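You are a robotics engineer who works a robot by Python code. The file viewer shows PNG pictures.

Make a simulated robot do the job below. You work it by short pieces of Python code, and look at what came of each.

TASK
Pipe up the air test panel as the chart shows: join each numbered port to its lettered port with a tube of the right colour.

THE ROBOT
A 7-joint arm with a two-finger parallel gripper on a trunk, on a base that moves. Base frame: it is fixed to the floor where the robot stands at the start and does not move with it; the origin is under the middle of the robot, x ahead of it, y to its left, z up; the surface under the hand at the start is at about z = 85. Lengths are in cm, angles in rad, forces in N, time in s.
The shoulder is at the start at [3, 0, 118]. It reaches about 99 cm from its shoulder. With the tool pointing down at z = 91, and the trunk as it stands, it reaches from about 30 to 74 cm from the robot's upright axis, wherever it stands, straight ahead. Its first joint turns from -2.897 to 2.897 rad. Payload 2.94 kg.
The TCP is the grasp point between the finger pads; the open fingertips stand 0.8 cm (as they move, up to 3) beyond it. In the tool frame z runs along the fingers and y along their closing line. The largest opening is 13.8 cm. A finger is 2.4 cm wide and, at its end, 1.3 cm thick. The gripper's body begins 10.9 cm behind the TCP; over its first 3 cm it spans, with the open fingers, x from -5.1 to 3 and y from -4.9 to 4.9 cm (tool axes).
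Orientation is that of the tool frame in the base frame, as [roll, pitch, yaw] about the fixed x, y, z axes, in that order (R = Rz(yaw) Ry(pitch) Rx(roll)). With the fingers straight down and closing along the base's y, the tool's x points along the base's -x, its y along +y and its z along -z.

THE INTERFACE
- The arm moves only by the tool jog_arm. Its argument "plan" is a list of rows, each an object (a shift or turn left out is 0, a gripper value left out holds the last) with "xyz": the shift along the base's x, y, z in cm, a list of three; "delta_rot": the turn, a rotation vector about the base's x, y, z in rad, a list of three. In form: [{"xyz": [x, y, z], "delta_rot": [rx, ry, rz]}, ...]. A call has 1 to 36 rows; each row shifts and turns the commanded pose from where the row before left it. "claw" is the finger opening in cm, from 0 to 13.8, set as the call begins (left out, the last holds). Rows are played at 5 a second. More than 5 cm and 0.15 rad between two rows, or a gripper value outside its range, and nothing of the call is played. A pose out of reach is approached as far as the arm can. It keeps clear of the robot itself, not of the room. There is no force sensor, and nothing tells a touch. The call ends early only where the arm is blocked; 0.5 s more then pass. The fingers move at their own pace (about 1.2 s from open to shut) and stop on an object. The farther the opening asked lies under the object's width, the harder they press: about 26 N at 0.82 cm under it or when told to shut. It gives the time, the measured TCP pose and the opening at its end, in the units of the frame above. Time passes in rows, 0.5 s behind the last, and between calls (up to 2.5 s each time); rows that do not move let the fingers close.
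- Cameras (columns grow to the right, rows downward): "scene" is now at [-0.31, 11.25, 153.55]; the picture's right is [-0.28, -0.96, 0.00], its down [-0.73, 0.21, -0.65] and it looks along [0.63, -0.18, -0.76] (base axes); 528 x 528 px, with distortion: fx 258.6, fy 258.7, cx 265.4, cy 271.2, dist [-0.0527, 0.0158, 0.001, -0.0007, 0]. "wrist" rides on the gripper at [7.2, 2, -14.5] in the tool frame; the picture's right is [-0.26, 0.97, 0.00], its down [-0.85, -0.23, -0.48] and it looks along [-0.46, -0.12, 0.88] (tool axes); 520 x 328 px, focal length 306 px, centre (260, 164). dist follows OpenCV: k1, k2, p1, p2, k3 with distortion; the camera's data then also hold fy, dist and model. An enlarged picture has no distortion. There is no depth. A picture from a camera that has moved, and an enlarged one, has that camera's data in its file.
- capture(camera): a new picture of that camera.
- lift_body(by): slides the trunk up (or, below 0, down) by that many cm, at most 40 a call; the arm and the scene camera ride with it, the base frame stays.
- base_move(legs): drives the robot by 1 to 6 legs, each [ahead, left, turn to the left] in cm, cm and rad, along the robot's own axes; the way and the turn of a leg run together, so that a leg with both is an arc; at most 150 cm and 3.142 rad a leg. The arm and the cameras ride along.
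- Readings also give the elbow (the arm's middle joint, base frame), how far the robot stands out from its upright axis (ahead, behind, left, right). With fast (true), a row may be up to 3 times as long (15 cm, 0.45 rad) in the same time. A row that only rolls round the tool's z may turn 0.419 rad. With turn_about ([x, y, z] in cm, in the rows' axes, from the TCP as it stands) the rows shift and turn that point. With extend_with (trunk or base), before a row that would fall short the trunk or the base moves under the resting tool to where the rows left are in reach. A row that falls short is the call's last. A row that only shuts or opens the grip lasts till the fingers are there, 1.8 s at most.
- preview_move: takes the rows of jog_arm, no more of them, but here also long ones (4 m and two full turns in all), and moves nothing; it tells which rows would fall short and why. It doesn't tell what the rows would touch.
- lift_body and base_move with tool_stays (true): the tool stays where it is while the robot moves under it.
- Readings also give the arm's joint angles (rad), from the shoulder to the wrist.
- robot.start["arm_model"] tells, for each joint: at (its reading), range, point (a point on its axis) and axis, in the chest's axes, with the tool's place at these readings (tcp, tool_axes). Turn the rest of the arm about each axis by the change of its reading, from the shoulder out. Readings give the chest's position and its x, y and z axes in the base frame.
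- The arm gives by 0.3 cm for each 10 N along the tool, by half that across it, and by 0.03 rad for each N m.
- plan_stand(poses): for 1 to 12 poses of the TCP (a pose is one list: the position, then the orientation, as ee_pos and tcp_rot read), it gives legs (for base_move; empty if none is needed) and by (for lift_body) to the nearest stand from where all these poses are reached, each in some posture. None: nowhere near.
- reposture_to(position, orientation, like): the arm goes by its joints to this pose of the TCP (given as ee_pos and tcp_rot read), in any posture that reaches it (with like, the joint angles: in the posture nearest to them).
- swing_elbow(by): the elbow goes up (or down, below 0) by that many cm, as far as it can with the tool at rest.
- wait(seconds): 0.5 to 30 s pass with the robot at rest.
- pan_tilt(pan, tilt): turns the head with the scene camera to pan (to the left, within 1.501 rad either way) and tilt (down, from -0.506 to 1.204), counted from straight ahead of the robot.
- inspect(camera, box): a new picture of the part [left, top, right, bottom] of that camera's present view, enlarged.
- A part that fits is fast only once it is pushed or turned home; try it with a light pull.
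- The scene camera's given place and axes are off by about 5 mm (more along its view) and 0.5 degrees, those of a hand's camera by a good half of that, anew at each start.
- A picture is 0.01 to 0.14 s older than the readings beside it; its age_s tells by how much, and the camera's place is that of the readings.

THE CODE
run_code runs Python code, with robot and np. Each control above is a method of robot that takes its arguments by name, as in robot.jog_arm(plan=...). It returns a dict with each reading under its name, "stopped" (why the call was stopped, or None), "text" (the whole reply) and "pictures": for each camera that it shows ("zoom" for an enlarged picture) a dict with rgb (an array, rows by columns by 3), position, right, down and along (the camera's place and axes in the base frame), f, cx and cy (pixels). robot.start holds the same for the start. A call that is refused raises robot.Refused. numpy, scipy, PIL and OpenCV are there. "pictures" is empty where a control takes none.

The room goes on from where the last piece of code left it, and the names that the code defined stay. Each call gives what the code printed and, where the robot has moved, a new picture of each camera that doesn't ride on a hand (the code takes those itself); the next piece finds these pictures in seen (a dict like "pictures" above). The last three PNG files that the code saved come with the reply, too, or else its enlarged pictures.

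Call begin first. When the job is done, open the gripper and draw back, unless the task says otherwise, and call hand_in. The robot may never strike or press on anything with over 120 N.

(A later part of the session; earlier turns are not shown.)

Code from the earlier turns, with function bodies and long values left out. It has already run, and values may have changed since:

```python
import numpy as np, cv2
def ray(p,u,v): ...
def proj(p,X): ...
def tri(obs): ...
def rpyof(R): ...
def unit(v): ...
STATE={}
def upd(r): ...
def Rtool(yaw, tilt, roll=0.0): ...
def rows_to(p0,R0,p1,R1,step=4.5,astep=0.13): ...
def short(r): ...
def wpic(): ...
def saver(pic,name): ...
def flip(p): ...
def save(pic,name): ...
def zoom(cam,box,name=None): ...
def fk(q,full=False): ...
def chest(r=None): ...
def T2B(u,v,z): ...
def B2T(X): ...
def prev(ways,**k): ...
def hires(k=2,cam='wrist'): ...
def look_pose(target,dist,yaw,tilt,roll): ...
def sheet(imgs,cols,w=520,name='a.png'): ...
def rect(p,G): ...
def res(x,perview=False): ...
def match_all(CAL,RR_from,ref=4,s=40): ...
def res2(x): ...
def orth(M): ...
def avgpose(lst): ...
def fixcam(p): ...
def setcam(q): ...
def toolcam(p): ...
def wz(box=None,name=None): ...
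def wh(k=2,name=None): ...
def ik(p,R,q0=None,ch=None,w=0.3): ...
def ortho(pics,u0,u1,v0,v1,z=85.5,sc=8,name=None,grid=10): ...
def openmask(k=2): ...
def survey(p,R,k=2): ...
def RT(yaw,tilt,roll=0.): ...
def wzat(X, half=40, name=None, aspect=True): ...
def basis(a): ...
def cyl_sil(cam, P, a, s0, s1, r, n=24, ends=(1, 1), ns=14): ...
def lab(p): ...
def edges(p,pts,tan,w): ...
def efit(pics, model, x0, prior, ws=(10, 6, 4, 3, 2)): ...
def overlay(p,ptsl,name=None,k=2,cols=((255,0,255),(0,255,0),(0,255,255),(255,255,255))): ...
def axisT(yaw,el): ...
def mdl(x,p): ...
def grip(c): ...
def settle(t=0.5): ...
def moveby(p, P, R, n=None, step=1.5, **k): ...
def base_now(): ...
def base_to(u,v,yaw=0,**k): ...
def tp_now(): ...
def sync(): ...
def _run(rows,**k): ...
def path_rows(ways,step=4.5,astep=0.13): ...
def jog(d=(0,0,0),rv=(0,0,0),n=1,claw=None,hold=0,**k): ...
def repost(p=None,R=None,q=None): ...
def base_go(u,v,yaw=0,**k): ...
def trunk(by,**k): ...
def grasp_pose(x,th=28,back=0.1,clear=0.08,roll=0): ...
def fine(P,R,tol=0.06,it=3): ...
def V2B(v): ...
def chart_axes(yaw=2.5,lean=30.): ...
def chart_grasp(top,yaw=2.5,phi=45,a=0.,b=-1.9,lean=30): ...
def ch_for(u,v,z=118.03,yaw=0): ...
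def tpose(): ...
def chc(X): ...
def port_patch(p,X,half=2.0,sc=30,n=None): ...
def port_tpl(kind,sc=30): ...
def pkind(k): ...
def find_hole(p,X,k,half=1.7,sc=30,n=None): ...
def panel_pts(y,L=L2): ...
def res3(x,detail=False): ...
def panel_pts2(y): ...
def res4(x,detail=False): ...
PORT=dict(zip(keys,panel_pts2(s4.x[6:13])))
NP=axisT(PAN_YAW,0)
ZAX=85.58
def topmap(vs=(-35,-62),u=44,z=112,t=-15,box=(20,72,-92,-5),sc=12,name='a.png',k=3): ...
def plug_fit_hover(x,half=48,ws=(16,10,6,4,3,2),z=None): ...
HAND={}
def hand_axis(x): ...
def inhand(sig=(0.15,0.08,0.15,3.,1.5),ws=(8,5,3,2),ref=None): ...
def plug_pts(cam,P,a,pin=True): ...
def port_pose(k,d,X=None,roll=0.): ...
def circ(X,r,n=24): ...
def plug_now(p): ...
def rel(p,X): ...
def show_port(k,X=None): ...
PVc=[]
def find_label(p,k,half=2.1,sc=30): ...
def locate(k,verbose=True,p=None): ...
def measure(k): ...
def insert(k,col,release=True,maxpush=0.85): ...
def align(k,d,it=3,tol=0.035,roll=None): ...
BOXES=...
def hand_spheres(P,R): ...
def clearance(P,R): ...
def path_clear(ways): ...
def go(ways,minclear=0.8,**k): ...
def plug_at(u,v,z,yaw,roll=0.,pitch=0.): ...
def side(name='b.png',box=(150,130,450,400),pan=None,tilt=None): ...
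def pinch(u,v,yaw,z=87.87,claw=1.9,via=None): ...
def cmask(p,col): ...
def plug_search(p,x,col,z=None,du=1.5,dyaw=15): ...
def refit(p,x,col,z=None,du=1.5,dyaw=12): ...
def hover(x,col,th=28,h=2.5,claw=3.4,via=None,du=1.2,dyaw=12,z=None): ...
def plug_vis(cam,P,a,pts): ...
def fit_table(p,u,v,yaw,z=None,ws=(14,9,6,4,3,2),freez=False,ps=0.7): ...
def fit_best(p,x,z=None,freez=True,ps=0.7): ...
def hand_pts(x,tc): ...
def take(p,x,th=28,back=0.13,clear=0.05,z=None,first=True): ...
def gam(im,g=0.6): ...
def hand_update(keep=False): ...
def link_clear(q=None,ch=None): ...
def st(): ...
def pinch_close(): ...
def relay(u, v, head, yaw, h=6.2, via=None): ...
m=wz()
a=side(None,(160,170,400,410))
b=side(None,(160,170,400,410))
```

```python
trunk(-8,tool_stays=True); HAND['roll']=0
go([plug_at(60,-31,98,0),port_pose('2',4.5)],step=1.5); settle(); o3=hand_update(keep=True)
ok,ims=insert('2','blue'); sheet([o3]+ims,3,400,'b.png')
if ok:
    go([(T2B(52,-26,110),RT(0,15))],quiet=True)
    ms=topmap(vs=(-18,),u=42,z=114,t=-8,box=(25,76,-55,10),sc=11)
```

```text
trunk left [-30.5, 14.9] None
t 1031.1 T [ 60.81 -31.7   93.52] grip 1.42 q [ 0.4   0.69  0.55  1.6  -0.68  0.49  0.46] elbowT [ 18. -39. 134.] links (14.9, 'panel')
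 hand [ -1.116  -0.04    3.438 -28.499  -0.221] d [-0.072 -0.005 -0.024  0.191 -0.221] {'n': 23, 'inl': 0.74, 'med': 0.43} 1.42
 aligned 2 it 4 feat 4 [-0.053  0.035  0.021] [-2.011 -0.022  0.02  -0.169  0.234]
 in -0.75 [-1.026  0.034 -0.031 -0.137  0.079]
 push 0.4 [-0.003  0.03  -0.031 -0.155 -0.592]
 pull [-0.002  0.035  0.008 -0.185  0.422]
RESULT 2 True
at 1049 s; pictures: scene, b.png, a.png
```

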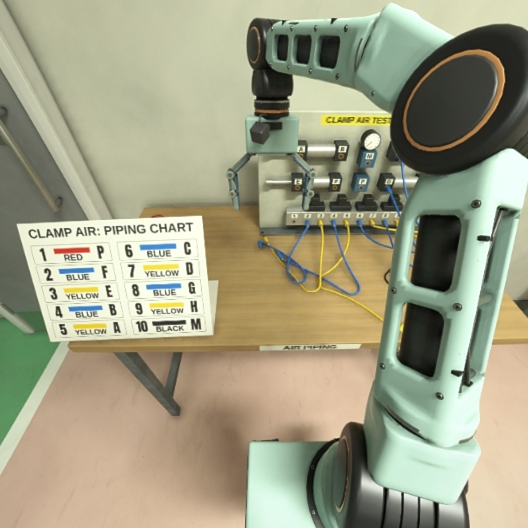

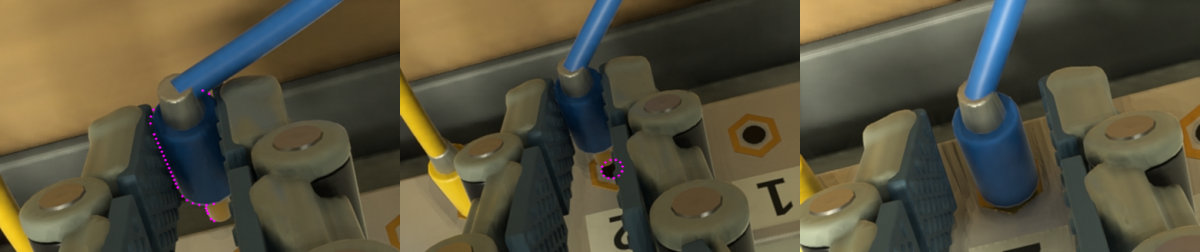

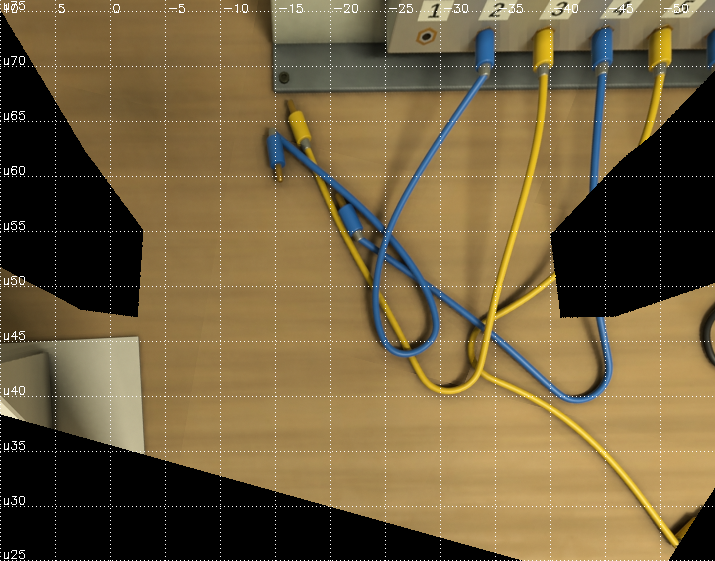

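```python
mA=survey(T2B(56,-20,103),RT(0,-15),k=2)
mB=survey(T2B(56,-12,100),RT(-75,10),k=2)
save(flip(mA),'a.png'); save(flip(mB),'b.png')
```

```text
Traceback (most recent call last):
  File "code127", line 2, in <module>
    mA=survey(T2B(56,-20,103),RT(0,-15),k=2)
RuntimeError: clearance (0.7, 'panel', 6, array([ 56., -20., 103.]))
at 1049 s; pictures: none, as the robot has not moved
```

```python
mA=survey(T2B(53,-20,103),RT(0,-8),k=2)
mB=survey(T2B(56,-12,101),RT(-75,10),k=2)
save(flip(mA),'a.png'); save(flip(mB),'b.png')
```

```text
at 1054 s; pictures: scene, a.png, b.png
```

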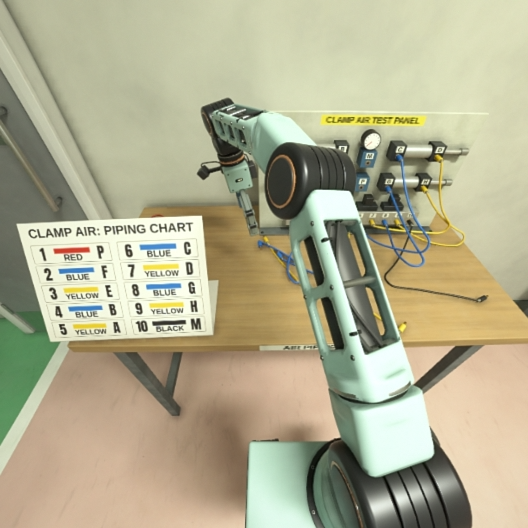

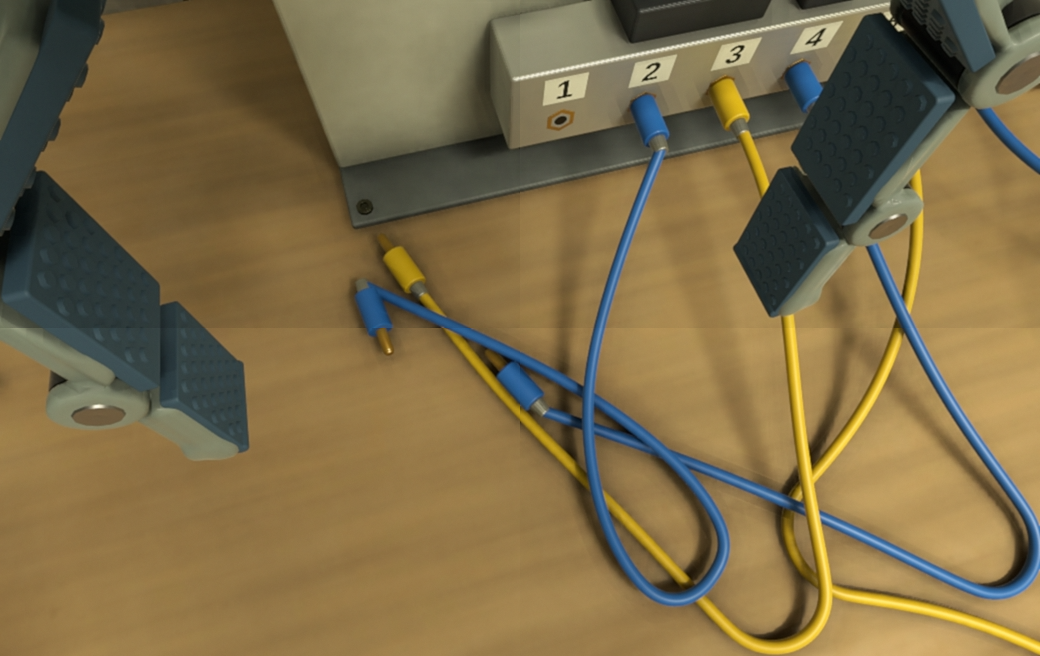

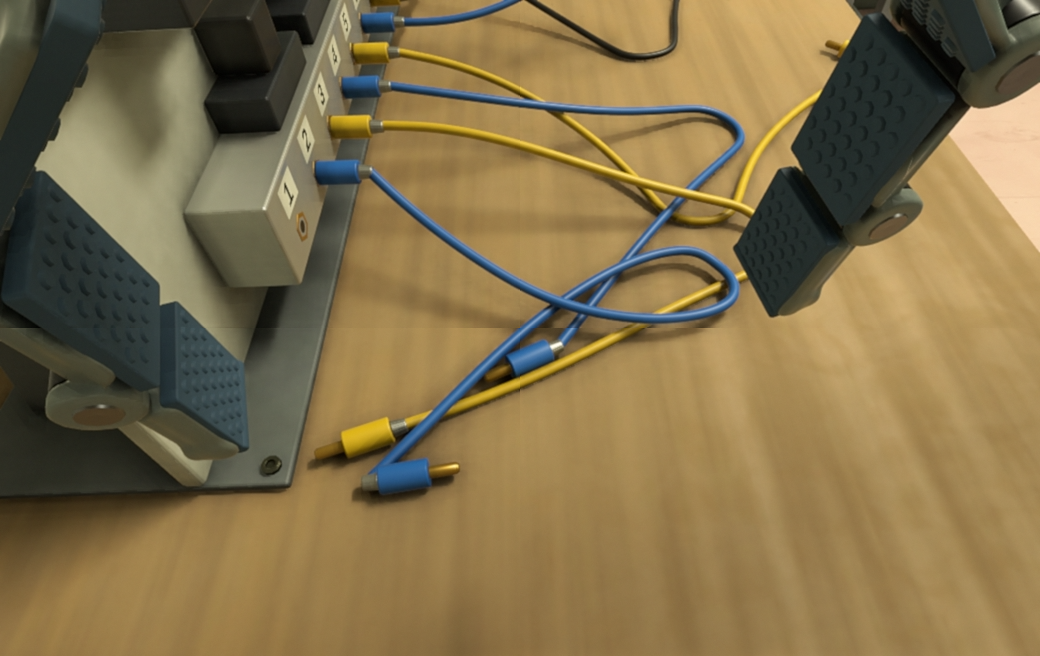

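```python
src29=r'''
def curve3d(pA,ptsA,pB,polyB,zr=(85.0,118)):
    poly=np.array(polyB,float); D=np.vstack([a+(b-a)*np.linspace(0,1,40)[:,None] for a,b in zip(poly[:-1],poly[1:])]); out=[]
    zs=np.arange(zr[0],zr[1],0.03)
    for u,v in ptsA:
        o,d=ray(pA,u,v); X=o+np.outer((zs-o[2])/d[2],d); uv=proj(pB,X)
        dist=np.linalg.norm(uv[:,None]-D[None],axis=2).min(1); j=np.argmin(dist); out.append(B2T(X[j])); print((u,v),B2T(X[j]),round(dist[j],1))
    return np.array(out)
'''
open('lib29.py','w').write(src29); exec(src29)
C3=curve3d(flip(mA),[(385,297),(420,312),(450,325),(500,347),(540,368),(570,385),(620,418),(680,465),(720,520)],flip(mB),[(378,470),(440,412),(490,360),(540,317),(600,276),(650,256),(695,251),(728,272)],zr=(85,92))
for n,a,b in [('b4 face',(505,370),(510,366)),('b4 collar',(541,409),(558,347)),('y3 face',(393,250),(345,443)),('b2 face',(380,331),(427,472))]:
    X,e=tri([(flip(mA),*a),(flip(mB),*b)]);print(n,B2T(X),e)
save(dict(rgb=np.zeros((8,8,3),np.uint8)),'a.png')
```

```text
(385, 297) [ 62.637 -15.889  85.84 ] 0.2
(420, 312) [ 61.448 -17.568  85.42 ] 0.3
(450, 325) [ 60.325 -19.017  85.27 ] 0.1
(500, 347) [ 58.25  -21.365  85.6  ] 0.1
(540, 368) [ 56.486 -23.135  85.78 ] 0.1
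(570, 385) [ 55.093 -24.373  86.08 ] 0.3
(620, 418) [ 52.754 -26.441  85.87 ] 0.1
(680, 465) [ 49.662 -28.803  85.42 ] 0.2
(720, 520) [ 46.545 -29.848  85.3  ] 0.1
b4 face [ 56.83  -21.266  85.758] [0.034, 0.034]
b4 collar [ 54.226 -22.534  85.694] [0.1, 0.1]
y3 face [ 65.207 -16.85   85.896] [0.163, 0.163]
b2 face [ 60.818 -15.222  85.614] [0.009, 0.009]
at 1054 s; pictures: a.png
```

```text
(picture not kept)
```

```python
pA=flip(mA)
tip=tri([(pA,388,352),(flip(mB),459,468)])[0]; face=tri([(pA,380,331),(flip(mB),427,472)])[0]; rear=tri([(pA,366,290),(flip(mB),378,481)])[0]
print(B2T(tip),B2T(face),B2T(rear)); a=B2T(unit(tip-rear)); hd=np.degrees(np.arctan2(a[1],a[0])); print(hd)
go([(T2B(57,-14,100),RT(5,0))],claw=1.7,quiet=True)
x0=np.array([*B2T(face)[:2],ZAX,hd,0]); R=RT(hd+180,0); P=T2B(x0[0],x0[1],88.0)+axisT(hd,0)*1.45
go([(P+[0,0,2.5],R)],step=2); fine(P+[0,0,2.5],R)
p=wz([180,50,340,180]); x,inf,pts=fit_best(p,x0,freez=False); print(x,inf); overlay(p,[pts],'a.png',k=1)
```

```text
[ 59.352 -15.387  85.739] [ 60.818 -15.222  85.614] [ 63.302 -14.889  85.599]
-172.8226360426556
t 1057.9 T [ 59.26 -15.22  90.49] grip 1.72 q [ 0.    1.09  0.62  0.83 -0.56  1.35  0.33] elbowT [ 27. -29. 123.] links (3.2, 'panel')
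[  60.756  -15.213   85.58  -171.398    0.   ] {'n': 39, 'inl': 0.82, 'med': 0.12}
at 1061 s; pictures: scene, a.png
```

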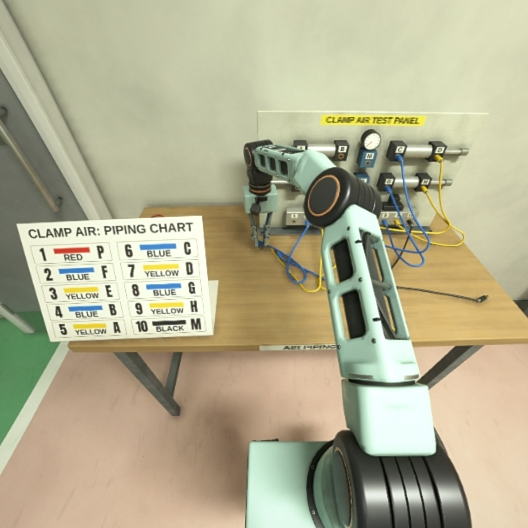

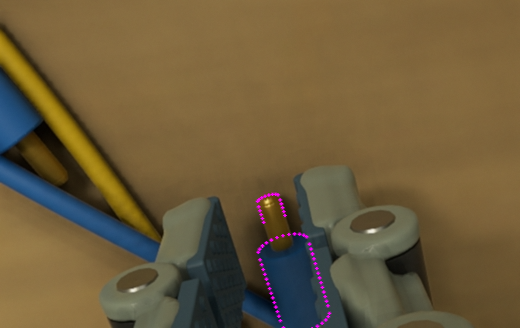

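```python
R=RT(x[3]+180,0); P=T2B(x[0],x[1],87.92)+axisT(x[3],0)*1.4
moveby(p,P,R,step=0.8); settle(); grip(0); settle(); st(); a=wz([180,50,340,180])
assert 0.45<STATE['grip']<0.75
jog((0,0,2.5),n=3)
go([(T2B(56,-12,90.5),RT(-45,0)),(T2B(53.5,-10,90.5),RT(-115,0))],step=1,astep=0.1); settle(); b=wz()
go([(T2B(53.5,-10,88.0),None)],step=0.8); grip(2.0); jog((0,0,8),n=3)
sheet([a['rgb'],b['rgb']],2,400,'b.png')
go([(T2B(50,-16,110),RT(-50,0))],quiet=True)
ms=topmap(vs=(-18,),u=42,z=112,t=-8,box=(30,72,-45,5),sc=13)
```

```text
t 1063.8 T [ 59.32 -15.42  88.05] grip 0.6 q [ 0.    1.12  0.61  0.86 -0.57  1.3   0.31] elbowT [ 27. -29. 122.] links (3.1, 'panel')
t 1069.7 T [53.44 -9.94 90.4 ] grip 0.6 q [-0.21  0.88  0.24  1.14 -0.2   1.15  2.45] elbowT [ 23. -24. 129.] links (4.9, 'chart')
t 1071.4 T [53.46 -9.93 87.99] grip 0.6 q [-0.2   0.91  0.26  1.15 -0.23  1.11  2.47] elbowT [ 24. -24. 128.] links (3.7, 'chart')
at 1078 s; pictures: scene, b.png, a.png
```

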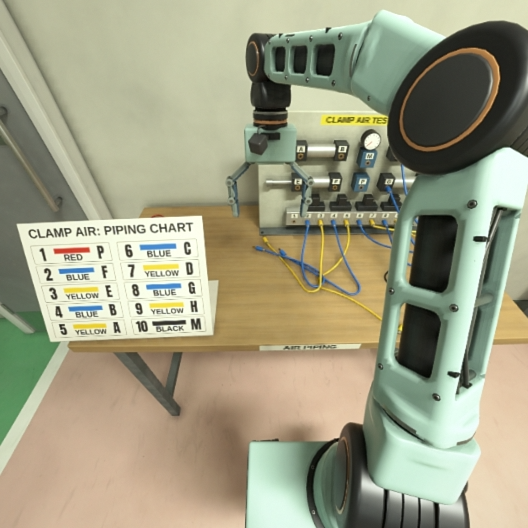

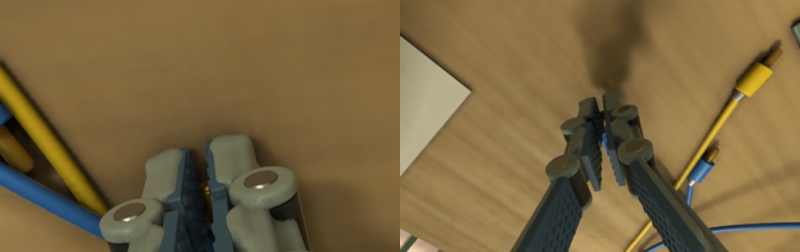

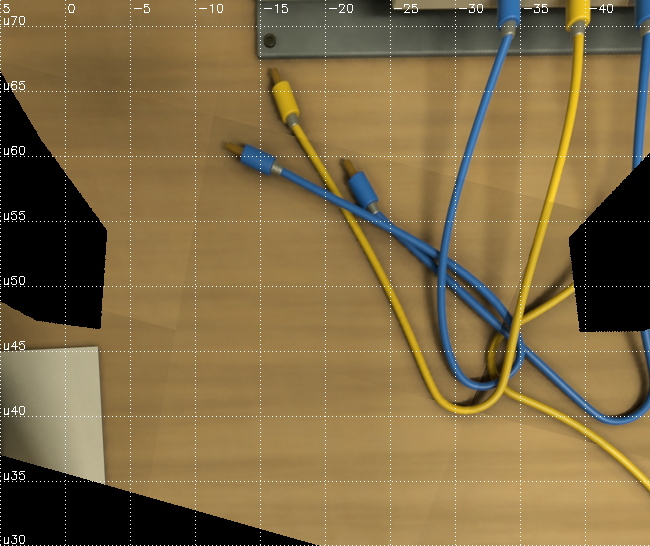

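```python
ph,xh,o=hover((60.3,-13.7,66),'blue',claw=2.4); st(); ims=[o]
if ph['good']:
    o1=take(ph,xh); jog((0,0,2.5),n=2); settle(); o2=hand_update(); ims+=[o1]; HAND['roll']=0
    go([plug_at(57,-14,97,50),plug_at(56,-24,105,20),plug_at(60,-35,105.5,0),port_pose('F',4.5)],step=2); settle(); ims.append(hand_update(keep=True))
sheet(ims,3,400,'b.png'); side('a.png',(200,130,460,390))
```

```text
fit [ 60.169 -13.77   85.58   64.771] search 0.59 {'n': 63, 'inl': 0.89, 'med': 0.16}
t 1082.2 T [ 59.23 -15.93  90.75] grip 2.37 q [ 0.47  1.04  0.96  1.32 -0.49  0.83 -0.8 ] elbowT [ 24. -43. 125.] links (8.6, 'panel')
 low [ 60.169 -13.702  85.614  64.768  -0.299] {'n': 57, 'inl': 0.96, 'med': 0.22}
 down [ 60.196 -13.766  85.642  64.747  -0.227] {'n': 55, 'inl': 0.95, 'med': 0.24} e [-0.059 -0.062 -0.059]
 tool [-0.99   0.027  3.426] ahead of finger 0.05 grip 1.38
 hand [ -1.056  -0.031   3.391 -28.306  -0.027] d [-0.065  0.004 -0.035 -0.053 -0.027] {'n': 19, 'inl': 0.89, 'med': 0.29} 1.38
t 1092.2 T [ 61.16 -39.46 106.56] grip 1.38 q [ 0.6   0.59  0.67  1.38 -0.41  0.79  0.1 ] elbowT [ 14. -41. 137.] links (15.0, 'panel')
 hand [ -1.039  -0.03    3.389 -28.597   0.12 ] d [-0.049  0.005 -0.037 -0.344  0.12 ] {'n': 28, 'inl': 0.79, 'med': 0.43} 1.38
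at 1093 s; pictures: scene, b.png, a.png
```

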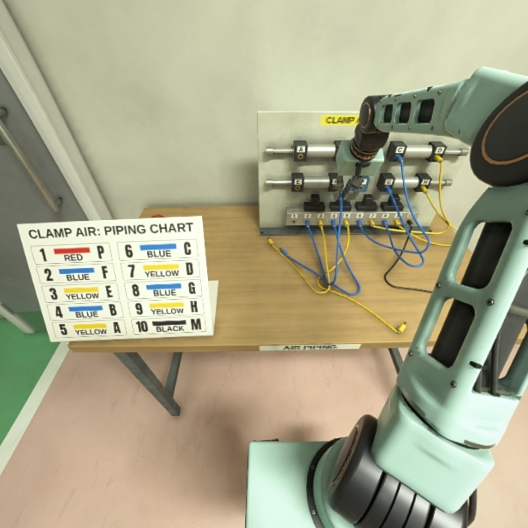

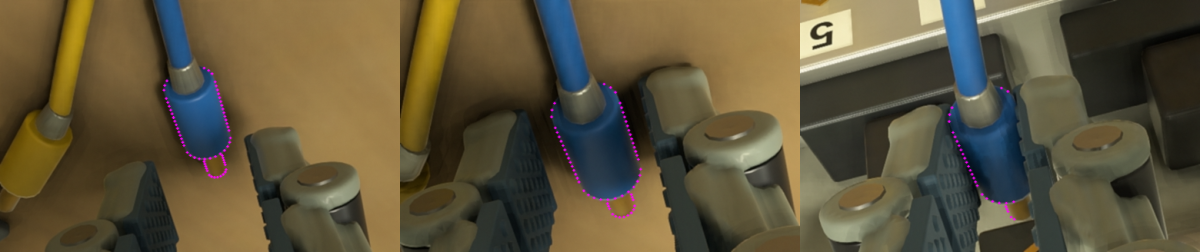

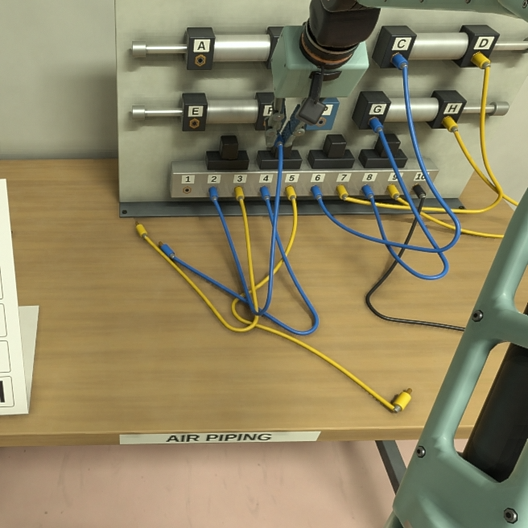

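```python
ok,ims=insert('F','blue'); sheet(ims,2,400,'b.png')
if ok:
    go([(T2B(50,-28,118),RT(0,15))],quiet=True)
    trunk(13); base_go(0,-10)
    repost(T2B(56,-4,122),RT(0,3))
    ms=[survey(T2B(*a),RT(0,t),k=2) for a,t in [((56,8,122),5),((46,-20,120),-5)]]
    ortho(ms,30,90,-50,38,z=85.5,sc=10,name='a.png',grid=5)
```

```text
aligned F it 3 feat 13 [-0.021  0.042  0.046] [-2.07  -0.031 -0.022 -0.135 -0.096]
 in -0.75 [-0.908 -0.033 -0.134 -0.316 -0.314]
 push 0.4 [-0.234 -0.015 -0.166 -0.437 -0.946]
 push 0.55 [-0.021 -0.015 -0.161 -0.31  -0.701]
 pull [-0.021 -0.012 -0.128 -0.288  0.124]
RESULT F True
trunk left [-43.5, 1.9] None
base [-0.51 -9.55 -0.42] None tcp [ 58.747  -7.35  131.17 ]
t 1115.9 T [ 56.    -3.9  121.97] grip 2.36 q [-0.11  0.41  0.01  1.37 -0.01  1.31  0.12] elbowT [ 20.  -8. 153.] links (15.5, 'chart')
at 1120 s; pictures: scene, b.png, a.png
```

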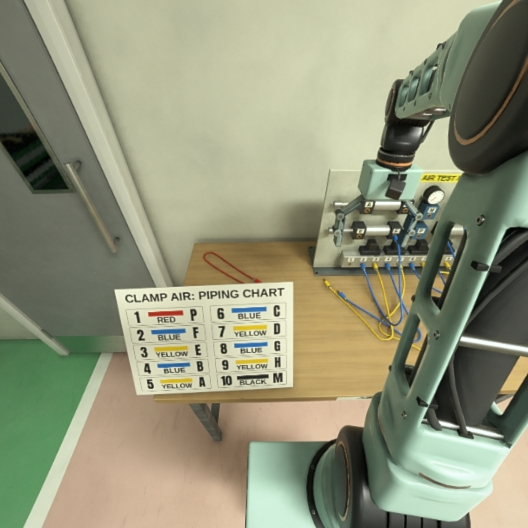

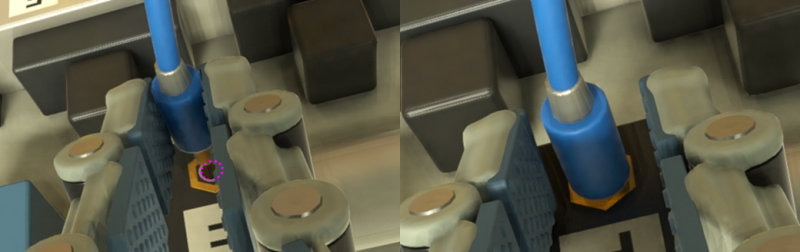

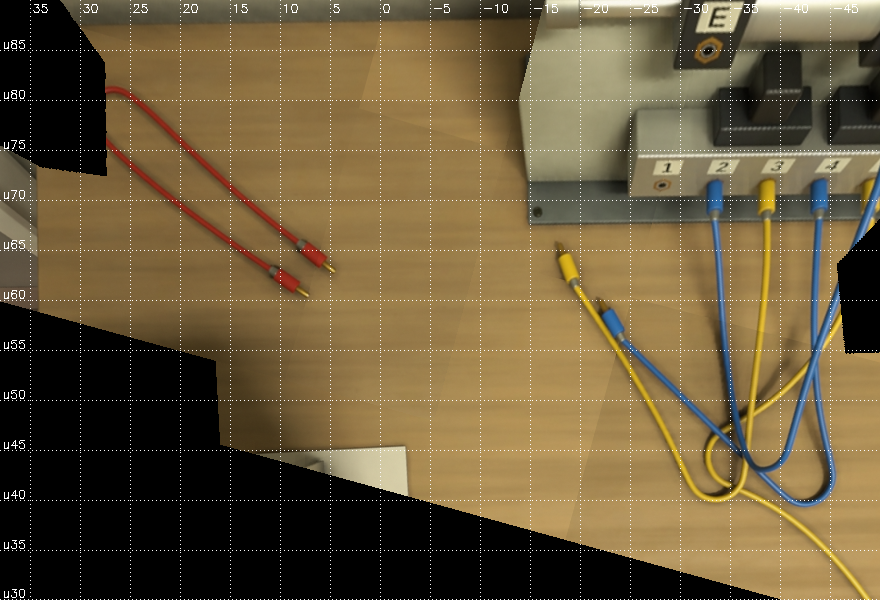

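```python
base_go(-8,-28); trunk(-12); repost(T2B(54,-22,108),RT(15,22))
ph,xh,o=hover((64.6,-18.3,23),'yellow',claw=3.0); st(); ims=[o]
if ph['good']:
    o1=take(ph,xh); jog(T2B(-0.7,0,2.5),n=2); settle(); o2=hand_update(); ims+=[o1]; HAND['roll']=0
    go([plug_at(61,-20,97,15),port_pose('E',4.5)],step=2); settle(); ims.append(hand_update(keep=True))
    ok,i2=insert('E','yellow'); ims+=i2[1:]
sheet(ims,4,320,'b.png')
```

```text
base [ -7.92 -28.56  -0.88] None tcp [ 38.585 -38.364 119.72 ]
trunk left [-31.4, 14.0] None
t 1127.1 T [ 53.93 -22.06 108.05] grip 13.76 q [-0.07  0.34  0.01  1.58  0.09  0.85 -0.24] elbowT [ 10. -27. 142.] links (19.5, 'panel')
fit [ 64.283 -18.43   85.58   20.759] search 0.69 {'n': 64, 'inl': 1.0, 'med': 0.1}
t 1129.7 T [ 62.21 -19.16  90.75] grip 2.98 q [ 0.02  0.72  0.14  1.54  0.17  0.42 -0.48] elbowT [ 21. -28. 134.] links (12.2, 'panel')
 low [ 64.169 -18.488  85.626  20.772  -0.333] {'n': 60, 'inl': 0.93, 'med': 0.09}
 down [ 64.158 -18.446  85.654  20.83   -0.252] {'n': 60, 'inl': 0.93, 'med': 0.08} e [-0.045  0.018 -0.03 ]
 tool [-1.059  0.04   3.417] ahead of finger 0.1 grip 1.39
 hand [ -1.071  -0.021   3.432 -28.275   0.014] d [-0.012  0.014  0.015 -0.255  0.014] {'n': 30, 'inl': 0.87, 'med': 0.57} 1.39
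t 1137.3 T [ 60.69 -27.4  106.48] grip 1.39 q [-0.1   0.46 -0.12  1.49  0.09  0.7  -0.07] elbowT [ 14. -27. 140.] links (15.4, 'panel')
 hand [ -1.074  -0.01    3.451 -28.826   0.162] d [-0.015  0.025  0.035 -0.806  0.162] {'n': 30, 'inl': 0.77, 'med': 0.43} 1.39
 aligned E it 4 feat 9 [-0.003  0.011  0.01 ] [-2.007  0.001  0.029 -0.1   -0.112]
 in -0.75 [-0.803 -0.046 -0.059 -0.03  -0.377]
 push 0.4 [ 0.007 -0.039 -0.063 -0.102 -0.648]
 pull [ 0.006 -0.037 -0.047 -0.084  0.203]
RESULT E True
at 1152 s; pictures: scene, b.png
```

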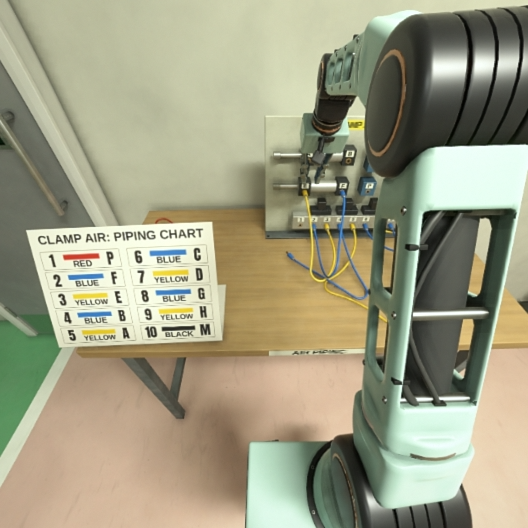

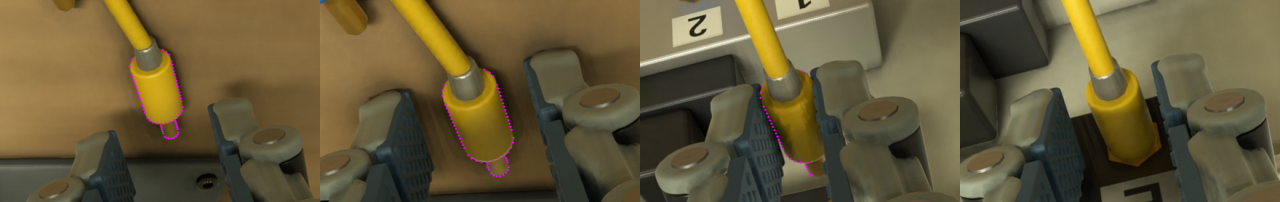

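```python
go([(T2B(50,-22,120),RT(0,15))],claw=2.6,quiet=True)
trunk(12); base_go(0,-5); base_go(3,2)
P,R=grasp_pose(np.array([61.1,8.4,ZAX,-125]));q,e=ik(P,R);print(q,e,link_clear(q),clearance(P,R))
go([(T2B(60,8,120),RT(-100,15))]); repost(P+[0,0,16],R)
assert link_clear()[0]>5
ph,xh,o=hover((61.1,8.4,-125),'red',claw=2.6); st(); save(dict(rgb=o),'a.png')
```

```text
trunk left [-43.4, 2.0] None
base [-0.14 -4.72 -0.65] None tcp [ 57.827   1.402 132.1  ]
base [ 2.65  2.2  -0.71] None tcp [ 60.837   8.268 131.96 ]
[-0.307  1.287 -0.024  0.853 -0.279  1.399  2.57 ] 6.740682003940347e-05 (5.4, 'chart') (6.7, 'table', 0)
t 1164.0 T [ 59.85   7.96 120.16] grip 2.57 q [-0.5   0.58 -0.42  1.23 -0.03  1.45  1.87] elbowT [ 26.  11. 150.] links (12.0, 'chart')
t 1166.2 T [ 62.71  10.52 103.97] grip 2.57 q [-0.3   1.03 -0.02  0.88 -0.28  1.61  2.5 ] elbowT [ 37.  12. 137.] links (8.6, 'chart')
fit [  61.163    8.421   85.58  -125.325] search 0.66 {'n': 64, 'inl': 0.83, 'med': 0.4}
t 1168.8 T [62.53 10.58 90.89] grip 2.57 q [-0.31  1.23 -0.04  0.89 -0.26  1.42  2.56] elbowT [ 39.  12. 130.] links (6.0, 'chart')
at 1169 s; pictures: scene, a.png
```

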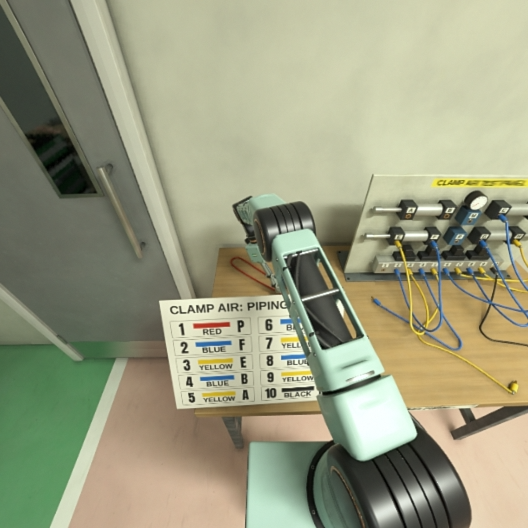

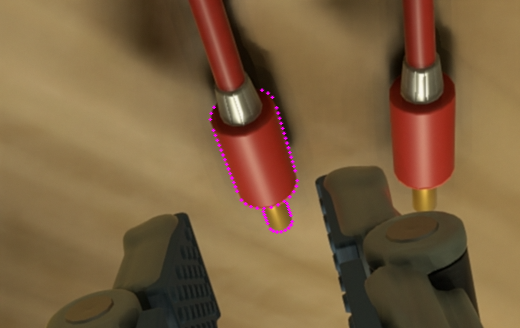

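```python
o1=take(ph,xh); jog((0,0,2.5),n=2); settle(); o2=hand_update()
go([plug_at(60,8,100,-115),plug_at(60,6,118,-70),plug_at(61,2,130,-20),plug_at(61,-2,137,0)],step=1.5); settle(2)
base_go(-3,-16,tool_stays=True); st()
sheet([o1,o2],2,400,'b.png'); side('a.png',(120,130,420,430))
```

```text
low [  61.066    8.221   85.533 -125.311   -0.401] {'n': 62, 'inl': 0.98, 'med': 0.26}
 down [  61.059    8.279   85.574 -125.235   -0.333] {'n': 60, 'inl': 0.97, 'med': 0.29} e [ 0.029 -0.078 -0.093]
 tool [-1.087  0.078  3.517] ahead of finger 0.18 grip 1.4
 hand [ -1.126  -0.044   3.463 -27.552  -0.138] d [-0.039 -0.009 -0.054  0.805 -0.138] {'n': 30, 'inl': 0.93, 'med': 0.19} 1.4
t 1182.3 T [ 58.37  -2.04 139.46] grip 1.4 q [ 0.11  0.06  0.02  1.43  0.05  1.18 -0.11] elbowT [ 11.   1. 157.] links (11.9, 'chart')
base [ -2.85 -15.8   -0.94] None tcp [ 58.324  -2.267 139.53 ]
t 1189.1 T [ 58.35  -2.24 139.51] grip 1.4 q [-0.2   0.29  0.16  1.13 -0.21  1.26  0.34] elbowT [ 13. -13. 155.] links (19.6, 'chart')
at 1189 s; pictures: scene, b.png, a.png
```

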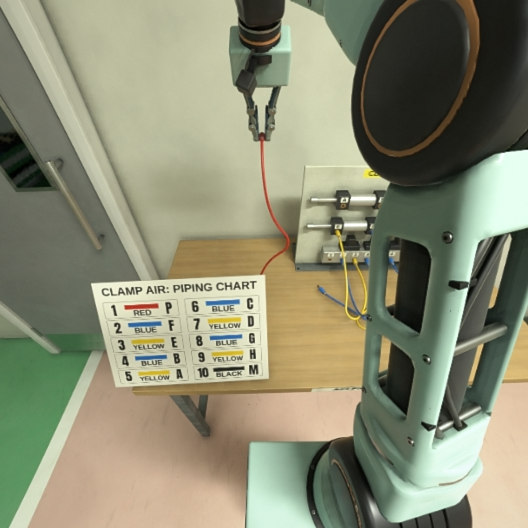

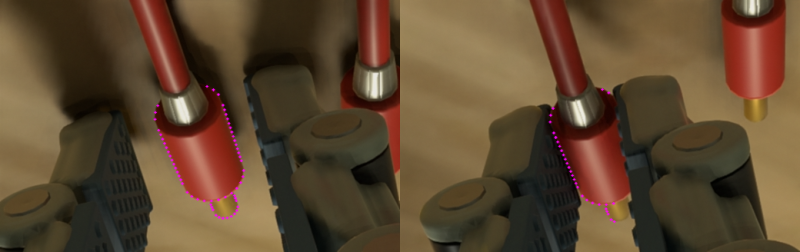

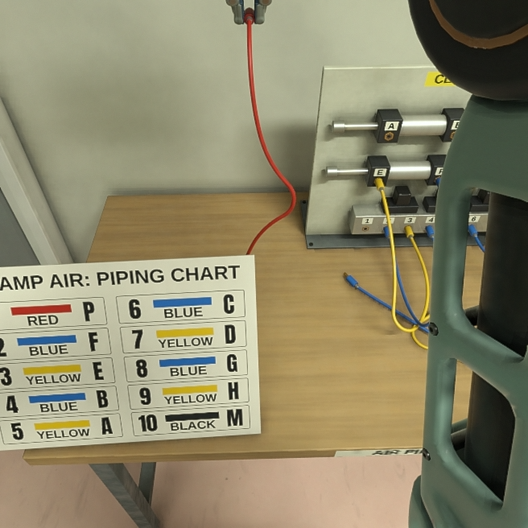

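```python
go([plug_at(60,-13,137,0)],step=1,quiet=True); settle(2); a=side(None,(180,150,420,390))
base_go(-6,-27,tool_stays=True)
go([plug_at(59,-13,124,0),plug_at(58,-15,110,0,-10)],step=1); settle(1); b=side(None,(140,150,380,390))
sheet([a['rgb'],b['rgb']],2,500)
```

```text
base [ -5.6  -26.87  -0.76] None tcp [ 57.537 -12.202 139.7  ]
t 1203.5 T [ 55.25 -14.44 112.37] grip 1.4 q [-0.37  0.42 -0.    1.75 -0.53  0.64  0.68] elbowT [ 14. -21. 153.] links (19.0, 'chart')
at 1205 s; pictures: scene, a.png
```

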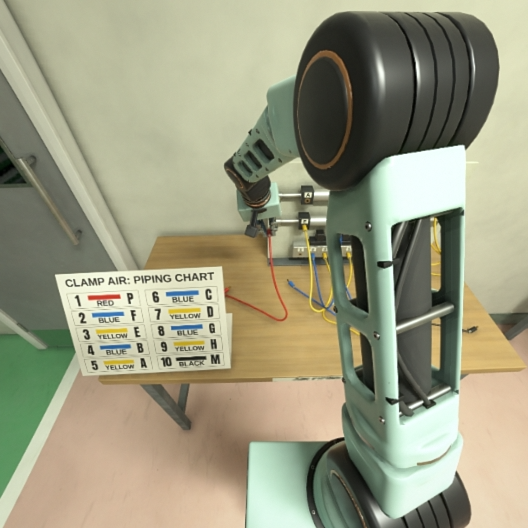

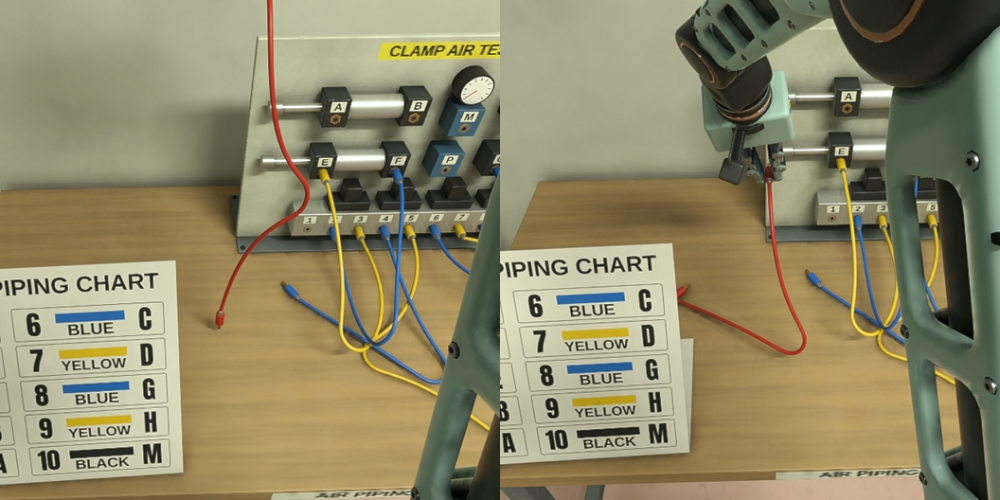

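```python
trunk(-12,tool_stays=True); HAND['roll']=-35
go([plug_at(60,-19,97,0,-30),plug_at(62,-25,92,0,-35),port_pose('1',4.5,roll=-35)],step=1.5); settle(); o3=hand_update(keep=True)
sheet([o3,flip(wz())['rgb']],2,520,'b.png')
```

```text
trunk left [-31.4, 14.0] None
Traceback (most recent call last):
  File "code138", line 3, in <module>
    go([plug_at(60,-19,97,0,-30),plug_at(62,-25,92,0,-35),port_pose('1',4.5,roll=-35)],step=1.5); settle(); o3=hand_update(keep=True)
    ~~^^^^^^^^^^^^^^^^^^^^^^^^^^^^^^^^^^^^^^^^^^^^^^^^^^^^^^^^^^^^^^^^^^^^^^^^^^^^^^^^^^^^^^^^^^
RuntimeError: clearance (-0.4, 'chart', 6, array([ 59. , -22.3,  95.1]))
at 1208 s; pictures: scene
```

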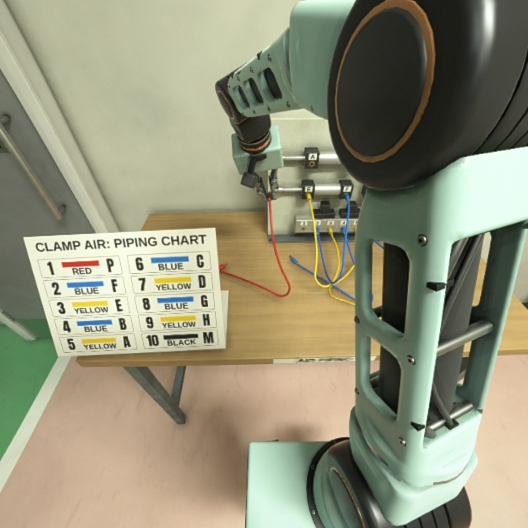

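```python
BOXES['chart']=((22,41.5),(-4.0,41),(84,112.)); BOXES['chartfoot']=((22,46),(-4.0,41),(84,100))
HAND['roll']=-32
w=[plug_at(62,-21,97,0,-28),plug_at(63,-25.5,92,0,-32),port_pose('1',4.0,roll=-32)]
print(path_clear(w)); go(w,step=1.5); settle(); o3=hand_update(keep=True)
sheet([o3,flip(wz())['rgb']],2,520,'b.png')
```

```text
(4.4, 'chart', 6, array([ 60.1, -23. ,  95.4]))
t 1211.4 T [ 60.97 -26.12  93.34] grip 1.4 q [-0.42  0.69 -0.2   1.65 -0.9   0.63  0.81] elbowT [ 21. -17. 135.] links (5.9, 'chart')
 hand [ -1.108  -0.037   3.463 -27.172   0.035] d [-0.021 -0.002 -0.053  1.184  0.035] {'n': 30, 'inl': 0.93, 'med': 0.32} 1.4
at 1212 s; pictures: scene, b.png
```

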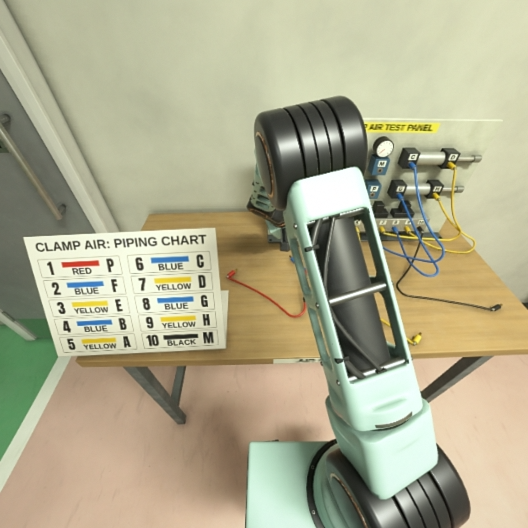

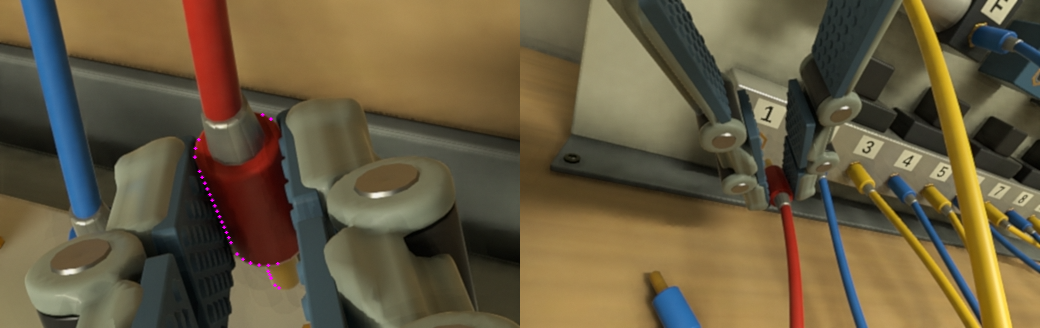

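```python
ok,ims=insert('1','red'); sheet(ims,2,400,'b.png')
if ok:
    go([(T2B(54,-18,108),RT(0,15,0))],quiet=True)
    ms=topmap(vs=(-16,),u=42,z=115,t=-8,box=(25,76,-55,10),sc=11)
```

```text
aligned 1 it 4 feat 4 [-0.04  -0.049  0.095] [-1.933 -0.02  -0.098  0.185 -0.241]
 in -0.75 [-0.931 -0.075 -0.113  0.067  0.058]
 push 0.4 [-0.255 -0.072 -0.119 -0.389 -0.362]
 push 0.55 [ 0.028 -0.089 -0.122 -0.32  -0.352]
 pull [ 0.055 -0.08  -0.075  0.199  0.566]
RESULT 1 True
at 1229 s; pictures: scene, b.png, a.png
```

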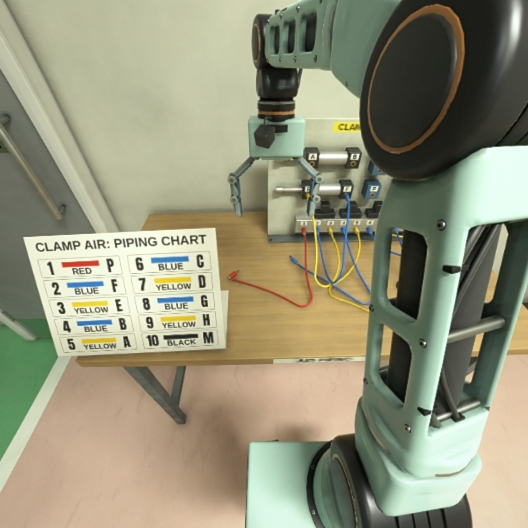

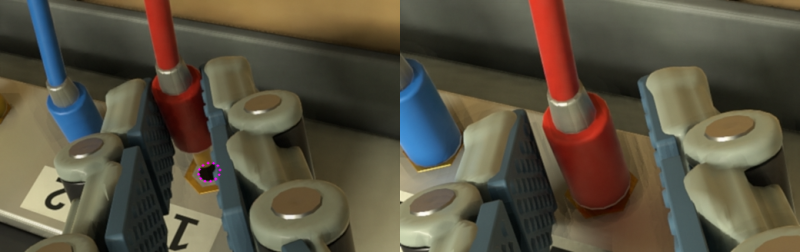

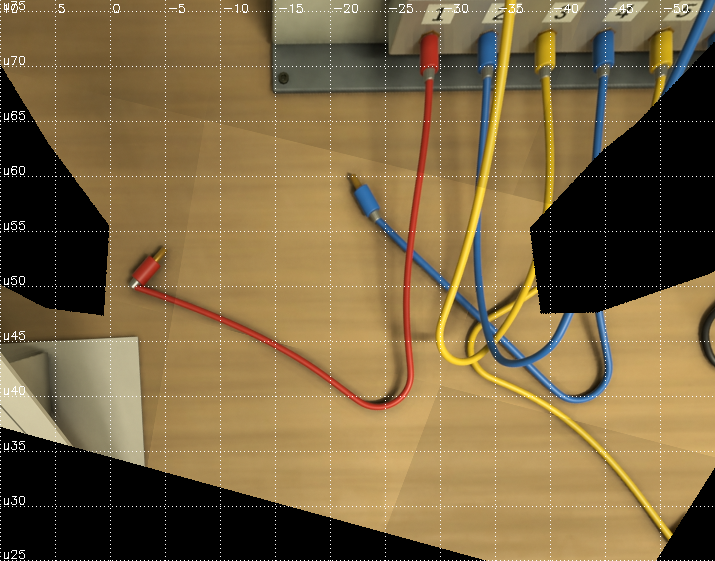

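```python
src30=r'''
def pin_hover(u,v,hd,rev=False,col='red'):
    x0=np.array([u,v,ZAX,hd,0.]); R=RT(hd+(180 if rev else 0),0); P=T2B(u,v,88.0)+axisT(hd,0)*1.45
    go([(P+[0,0,9],R)],claw=1.8,quiet=True); go([(P+[0,0,2.5],R)],step=2,quiet=True); settle(); st()
    p=wzat(T2B(u,v,ZAX)-axisT(hd,0)*0.5,60); x,o=refit(p,x0,col,du=0.9,dyaw=9); return p,x,o
def pin_take(p,x,rev=False):
    R=RT(x[3]+(180 if rev else 0),0); P=T2B(x[0],x[1],87.92)+axisT(x[3],0)*1.4
    moveby(p,P,R,step=0.8); settle(); grip(0); settle(); st()
    if not 0.45<STATE['grip']<0.75: raise RuntimeError('pin not held')
    jog((0,0,2.5),n=3)
'''
open('lib30.py','w').write(src30); exec(src30)
p,x,o=pin_hover(52.3,-4.1,-38); save(dict(rgb=o),'a.png')
```

```text
t 1232.7 T [53.48 -4.84 90.75] grip 1.75 q [-0.34  0.8   0.07  1.28 -0.06  1.06  1.07] elbowT [ 24. -18. 132.] links (6.2, 'chart')
fit [ 52.193  -4.189  85.58  -41.388] search 0.91 {'n': 64, 'inl': 0.88, 'med': 0.13}
at 1233 s; pictures: scene, a.png
```

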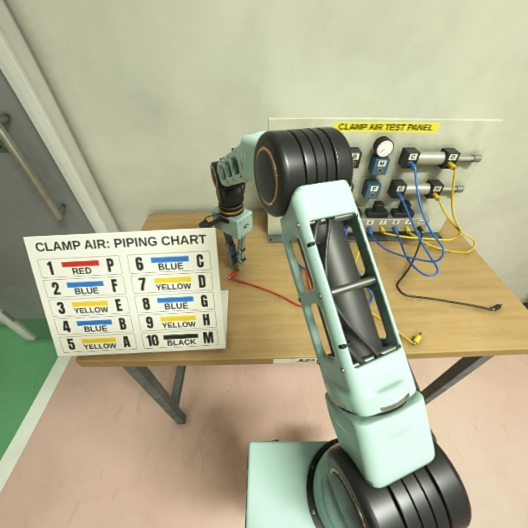

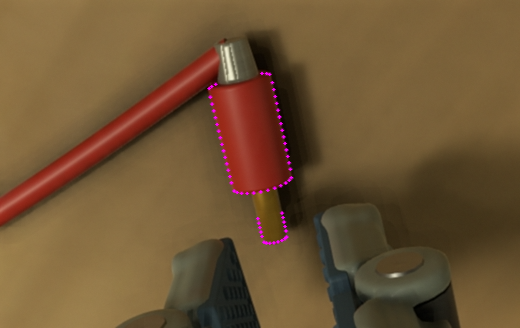

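```python
pin_take(p,x)
go([(T2B(56,-4,90.5),RT(10,0)),(T2B(58.5,-4,90.5),RT(50,0))],step=1,astep=0.1,quiet=True)
go([(T2B(58.5,-4,88.0),None)],step=0.8); grip(2.0); jog((0,0,8),n=3)
go([(T2B(50,-14,110),RT(20,0))],quiet=True)
ms=topmap(vs=(-16,),u=42,z=115,t=-8,box=(30,72,-45,8),sc=12)
```

```text
t 1235.7 T [53.18 -5.14 87.81] grip 0.59 q [-0.35  0.83  0.06  1.31 -0.05  1.    1.12] elbowT [ 24. -17. 131.] links (4.5, 'chart')
t 1241.5 T [58.57 -4.11 88.18] grip 0.59 q [-0.21  1.02  0.35  0.98 -0.33  1.19 -0.36] elbowT [ 29. -19. 125.] links (6.5, 'chart')
at 1246 s; pictures: scene, a.png
```

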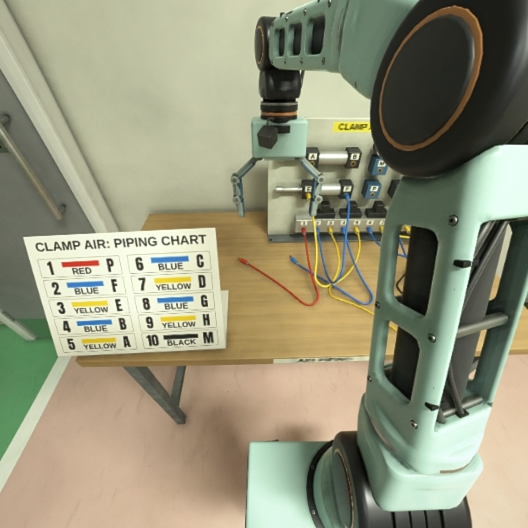

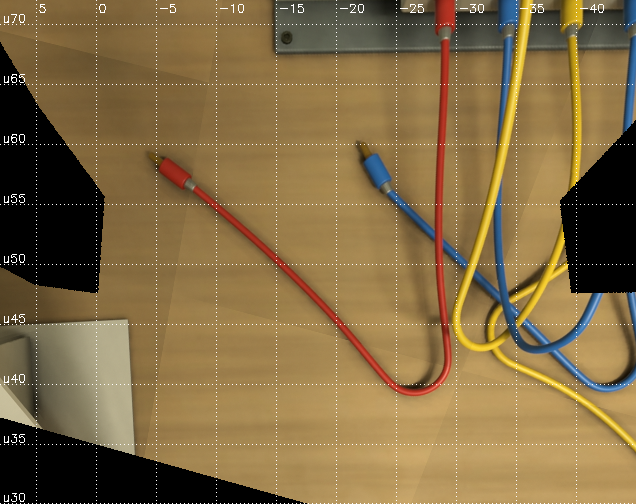

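```python
ims=[]
for i in (1,4,7):
    uv=proj(PVc[i],PORT['M']+[0,0,7])[0]; print(i,uv)
Gc=PORT['M']+[0,0,6.8]
for i in (0,7,1):
    ims.append(port_patch(PVc[i],Gc,4.5,30,NP)[0])
sheet(ims,3,270,'b.png')
ph,xh,o=hover((58.4,-5.5,53),'red',th=32,claw=3.2); st(); ims=[o]
if ph['good']:
    o1=take(ph,xh,th=32); jog((0,0,2.5),n=2); settle(); o2=hand_update(); ims+=[o1,o2]; HAND['roll']=0
sheet(ims,3,400)
```

```text
1 [ 429.218 1080.631]
4 [1592.142  891.286]
7 [938.721 917.245]
fit [58.251 -5.575 85.58  52.773] search 0.78 {'n': 59, 'inl': 0.97, 'med': 0.14}
t 1250.2 T [56.83 -7.59 90.8 ] grip 3.16 q [ 0.26  0.73  0.59  1.71  0.04  0.39 -0.85] elbowT [ 22. -32. 134.] links (11.2, 'chart')
 low [58.185 -5.639 85.513 52.7   -0.389] {'n': 52, 'inl': 0.94, 'med': 0.17}
 down [58.234 -5.599 85.534 52.701 -0.404] {'n': 53, 'inl': 0.92, 'med': 0.18} e [-0.03   0.085 -0.115]
 down [58.158 -5.526 85.565 52.706 -0.344] {'n': 53, 'inl': 0.92, 'med': 0.18} e [-0.019  0.037 -0.111]
 down [58.133 -5.607 85.551 52.746 -0.379] {'n': 54, 'inl': 0.93, 'med': 0.19} e [-0.001 -0.046 -0.113]
 tool [-0.87  -0.037  3.607] ahead of finger 0.09 grip 1.41
 hand [ -0.965  -0.043   3.556 -32.73   -0.062] d [-0.095 -0.008 -0.051 -0.035 -0.062] {'n': 26, 'inl': 0.81, 'med': 0.36} 1.41
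at 1257 s; pictures: scene, b.png, a.png
```

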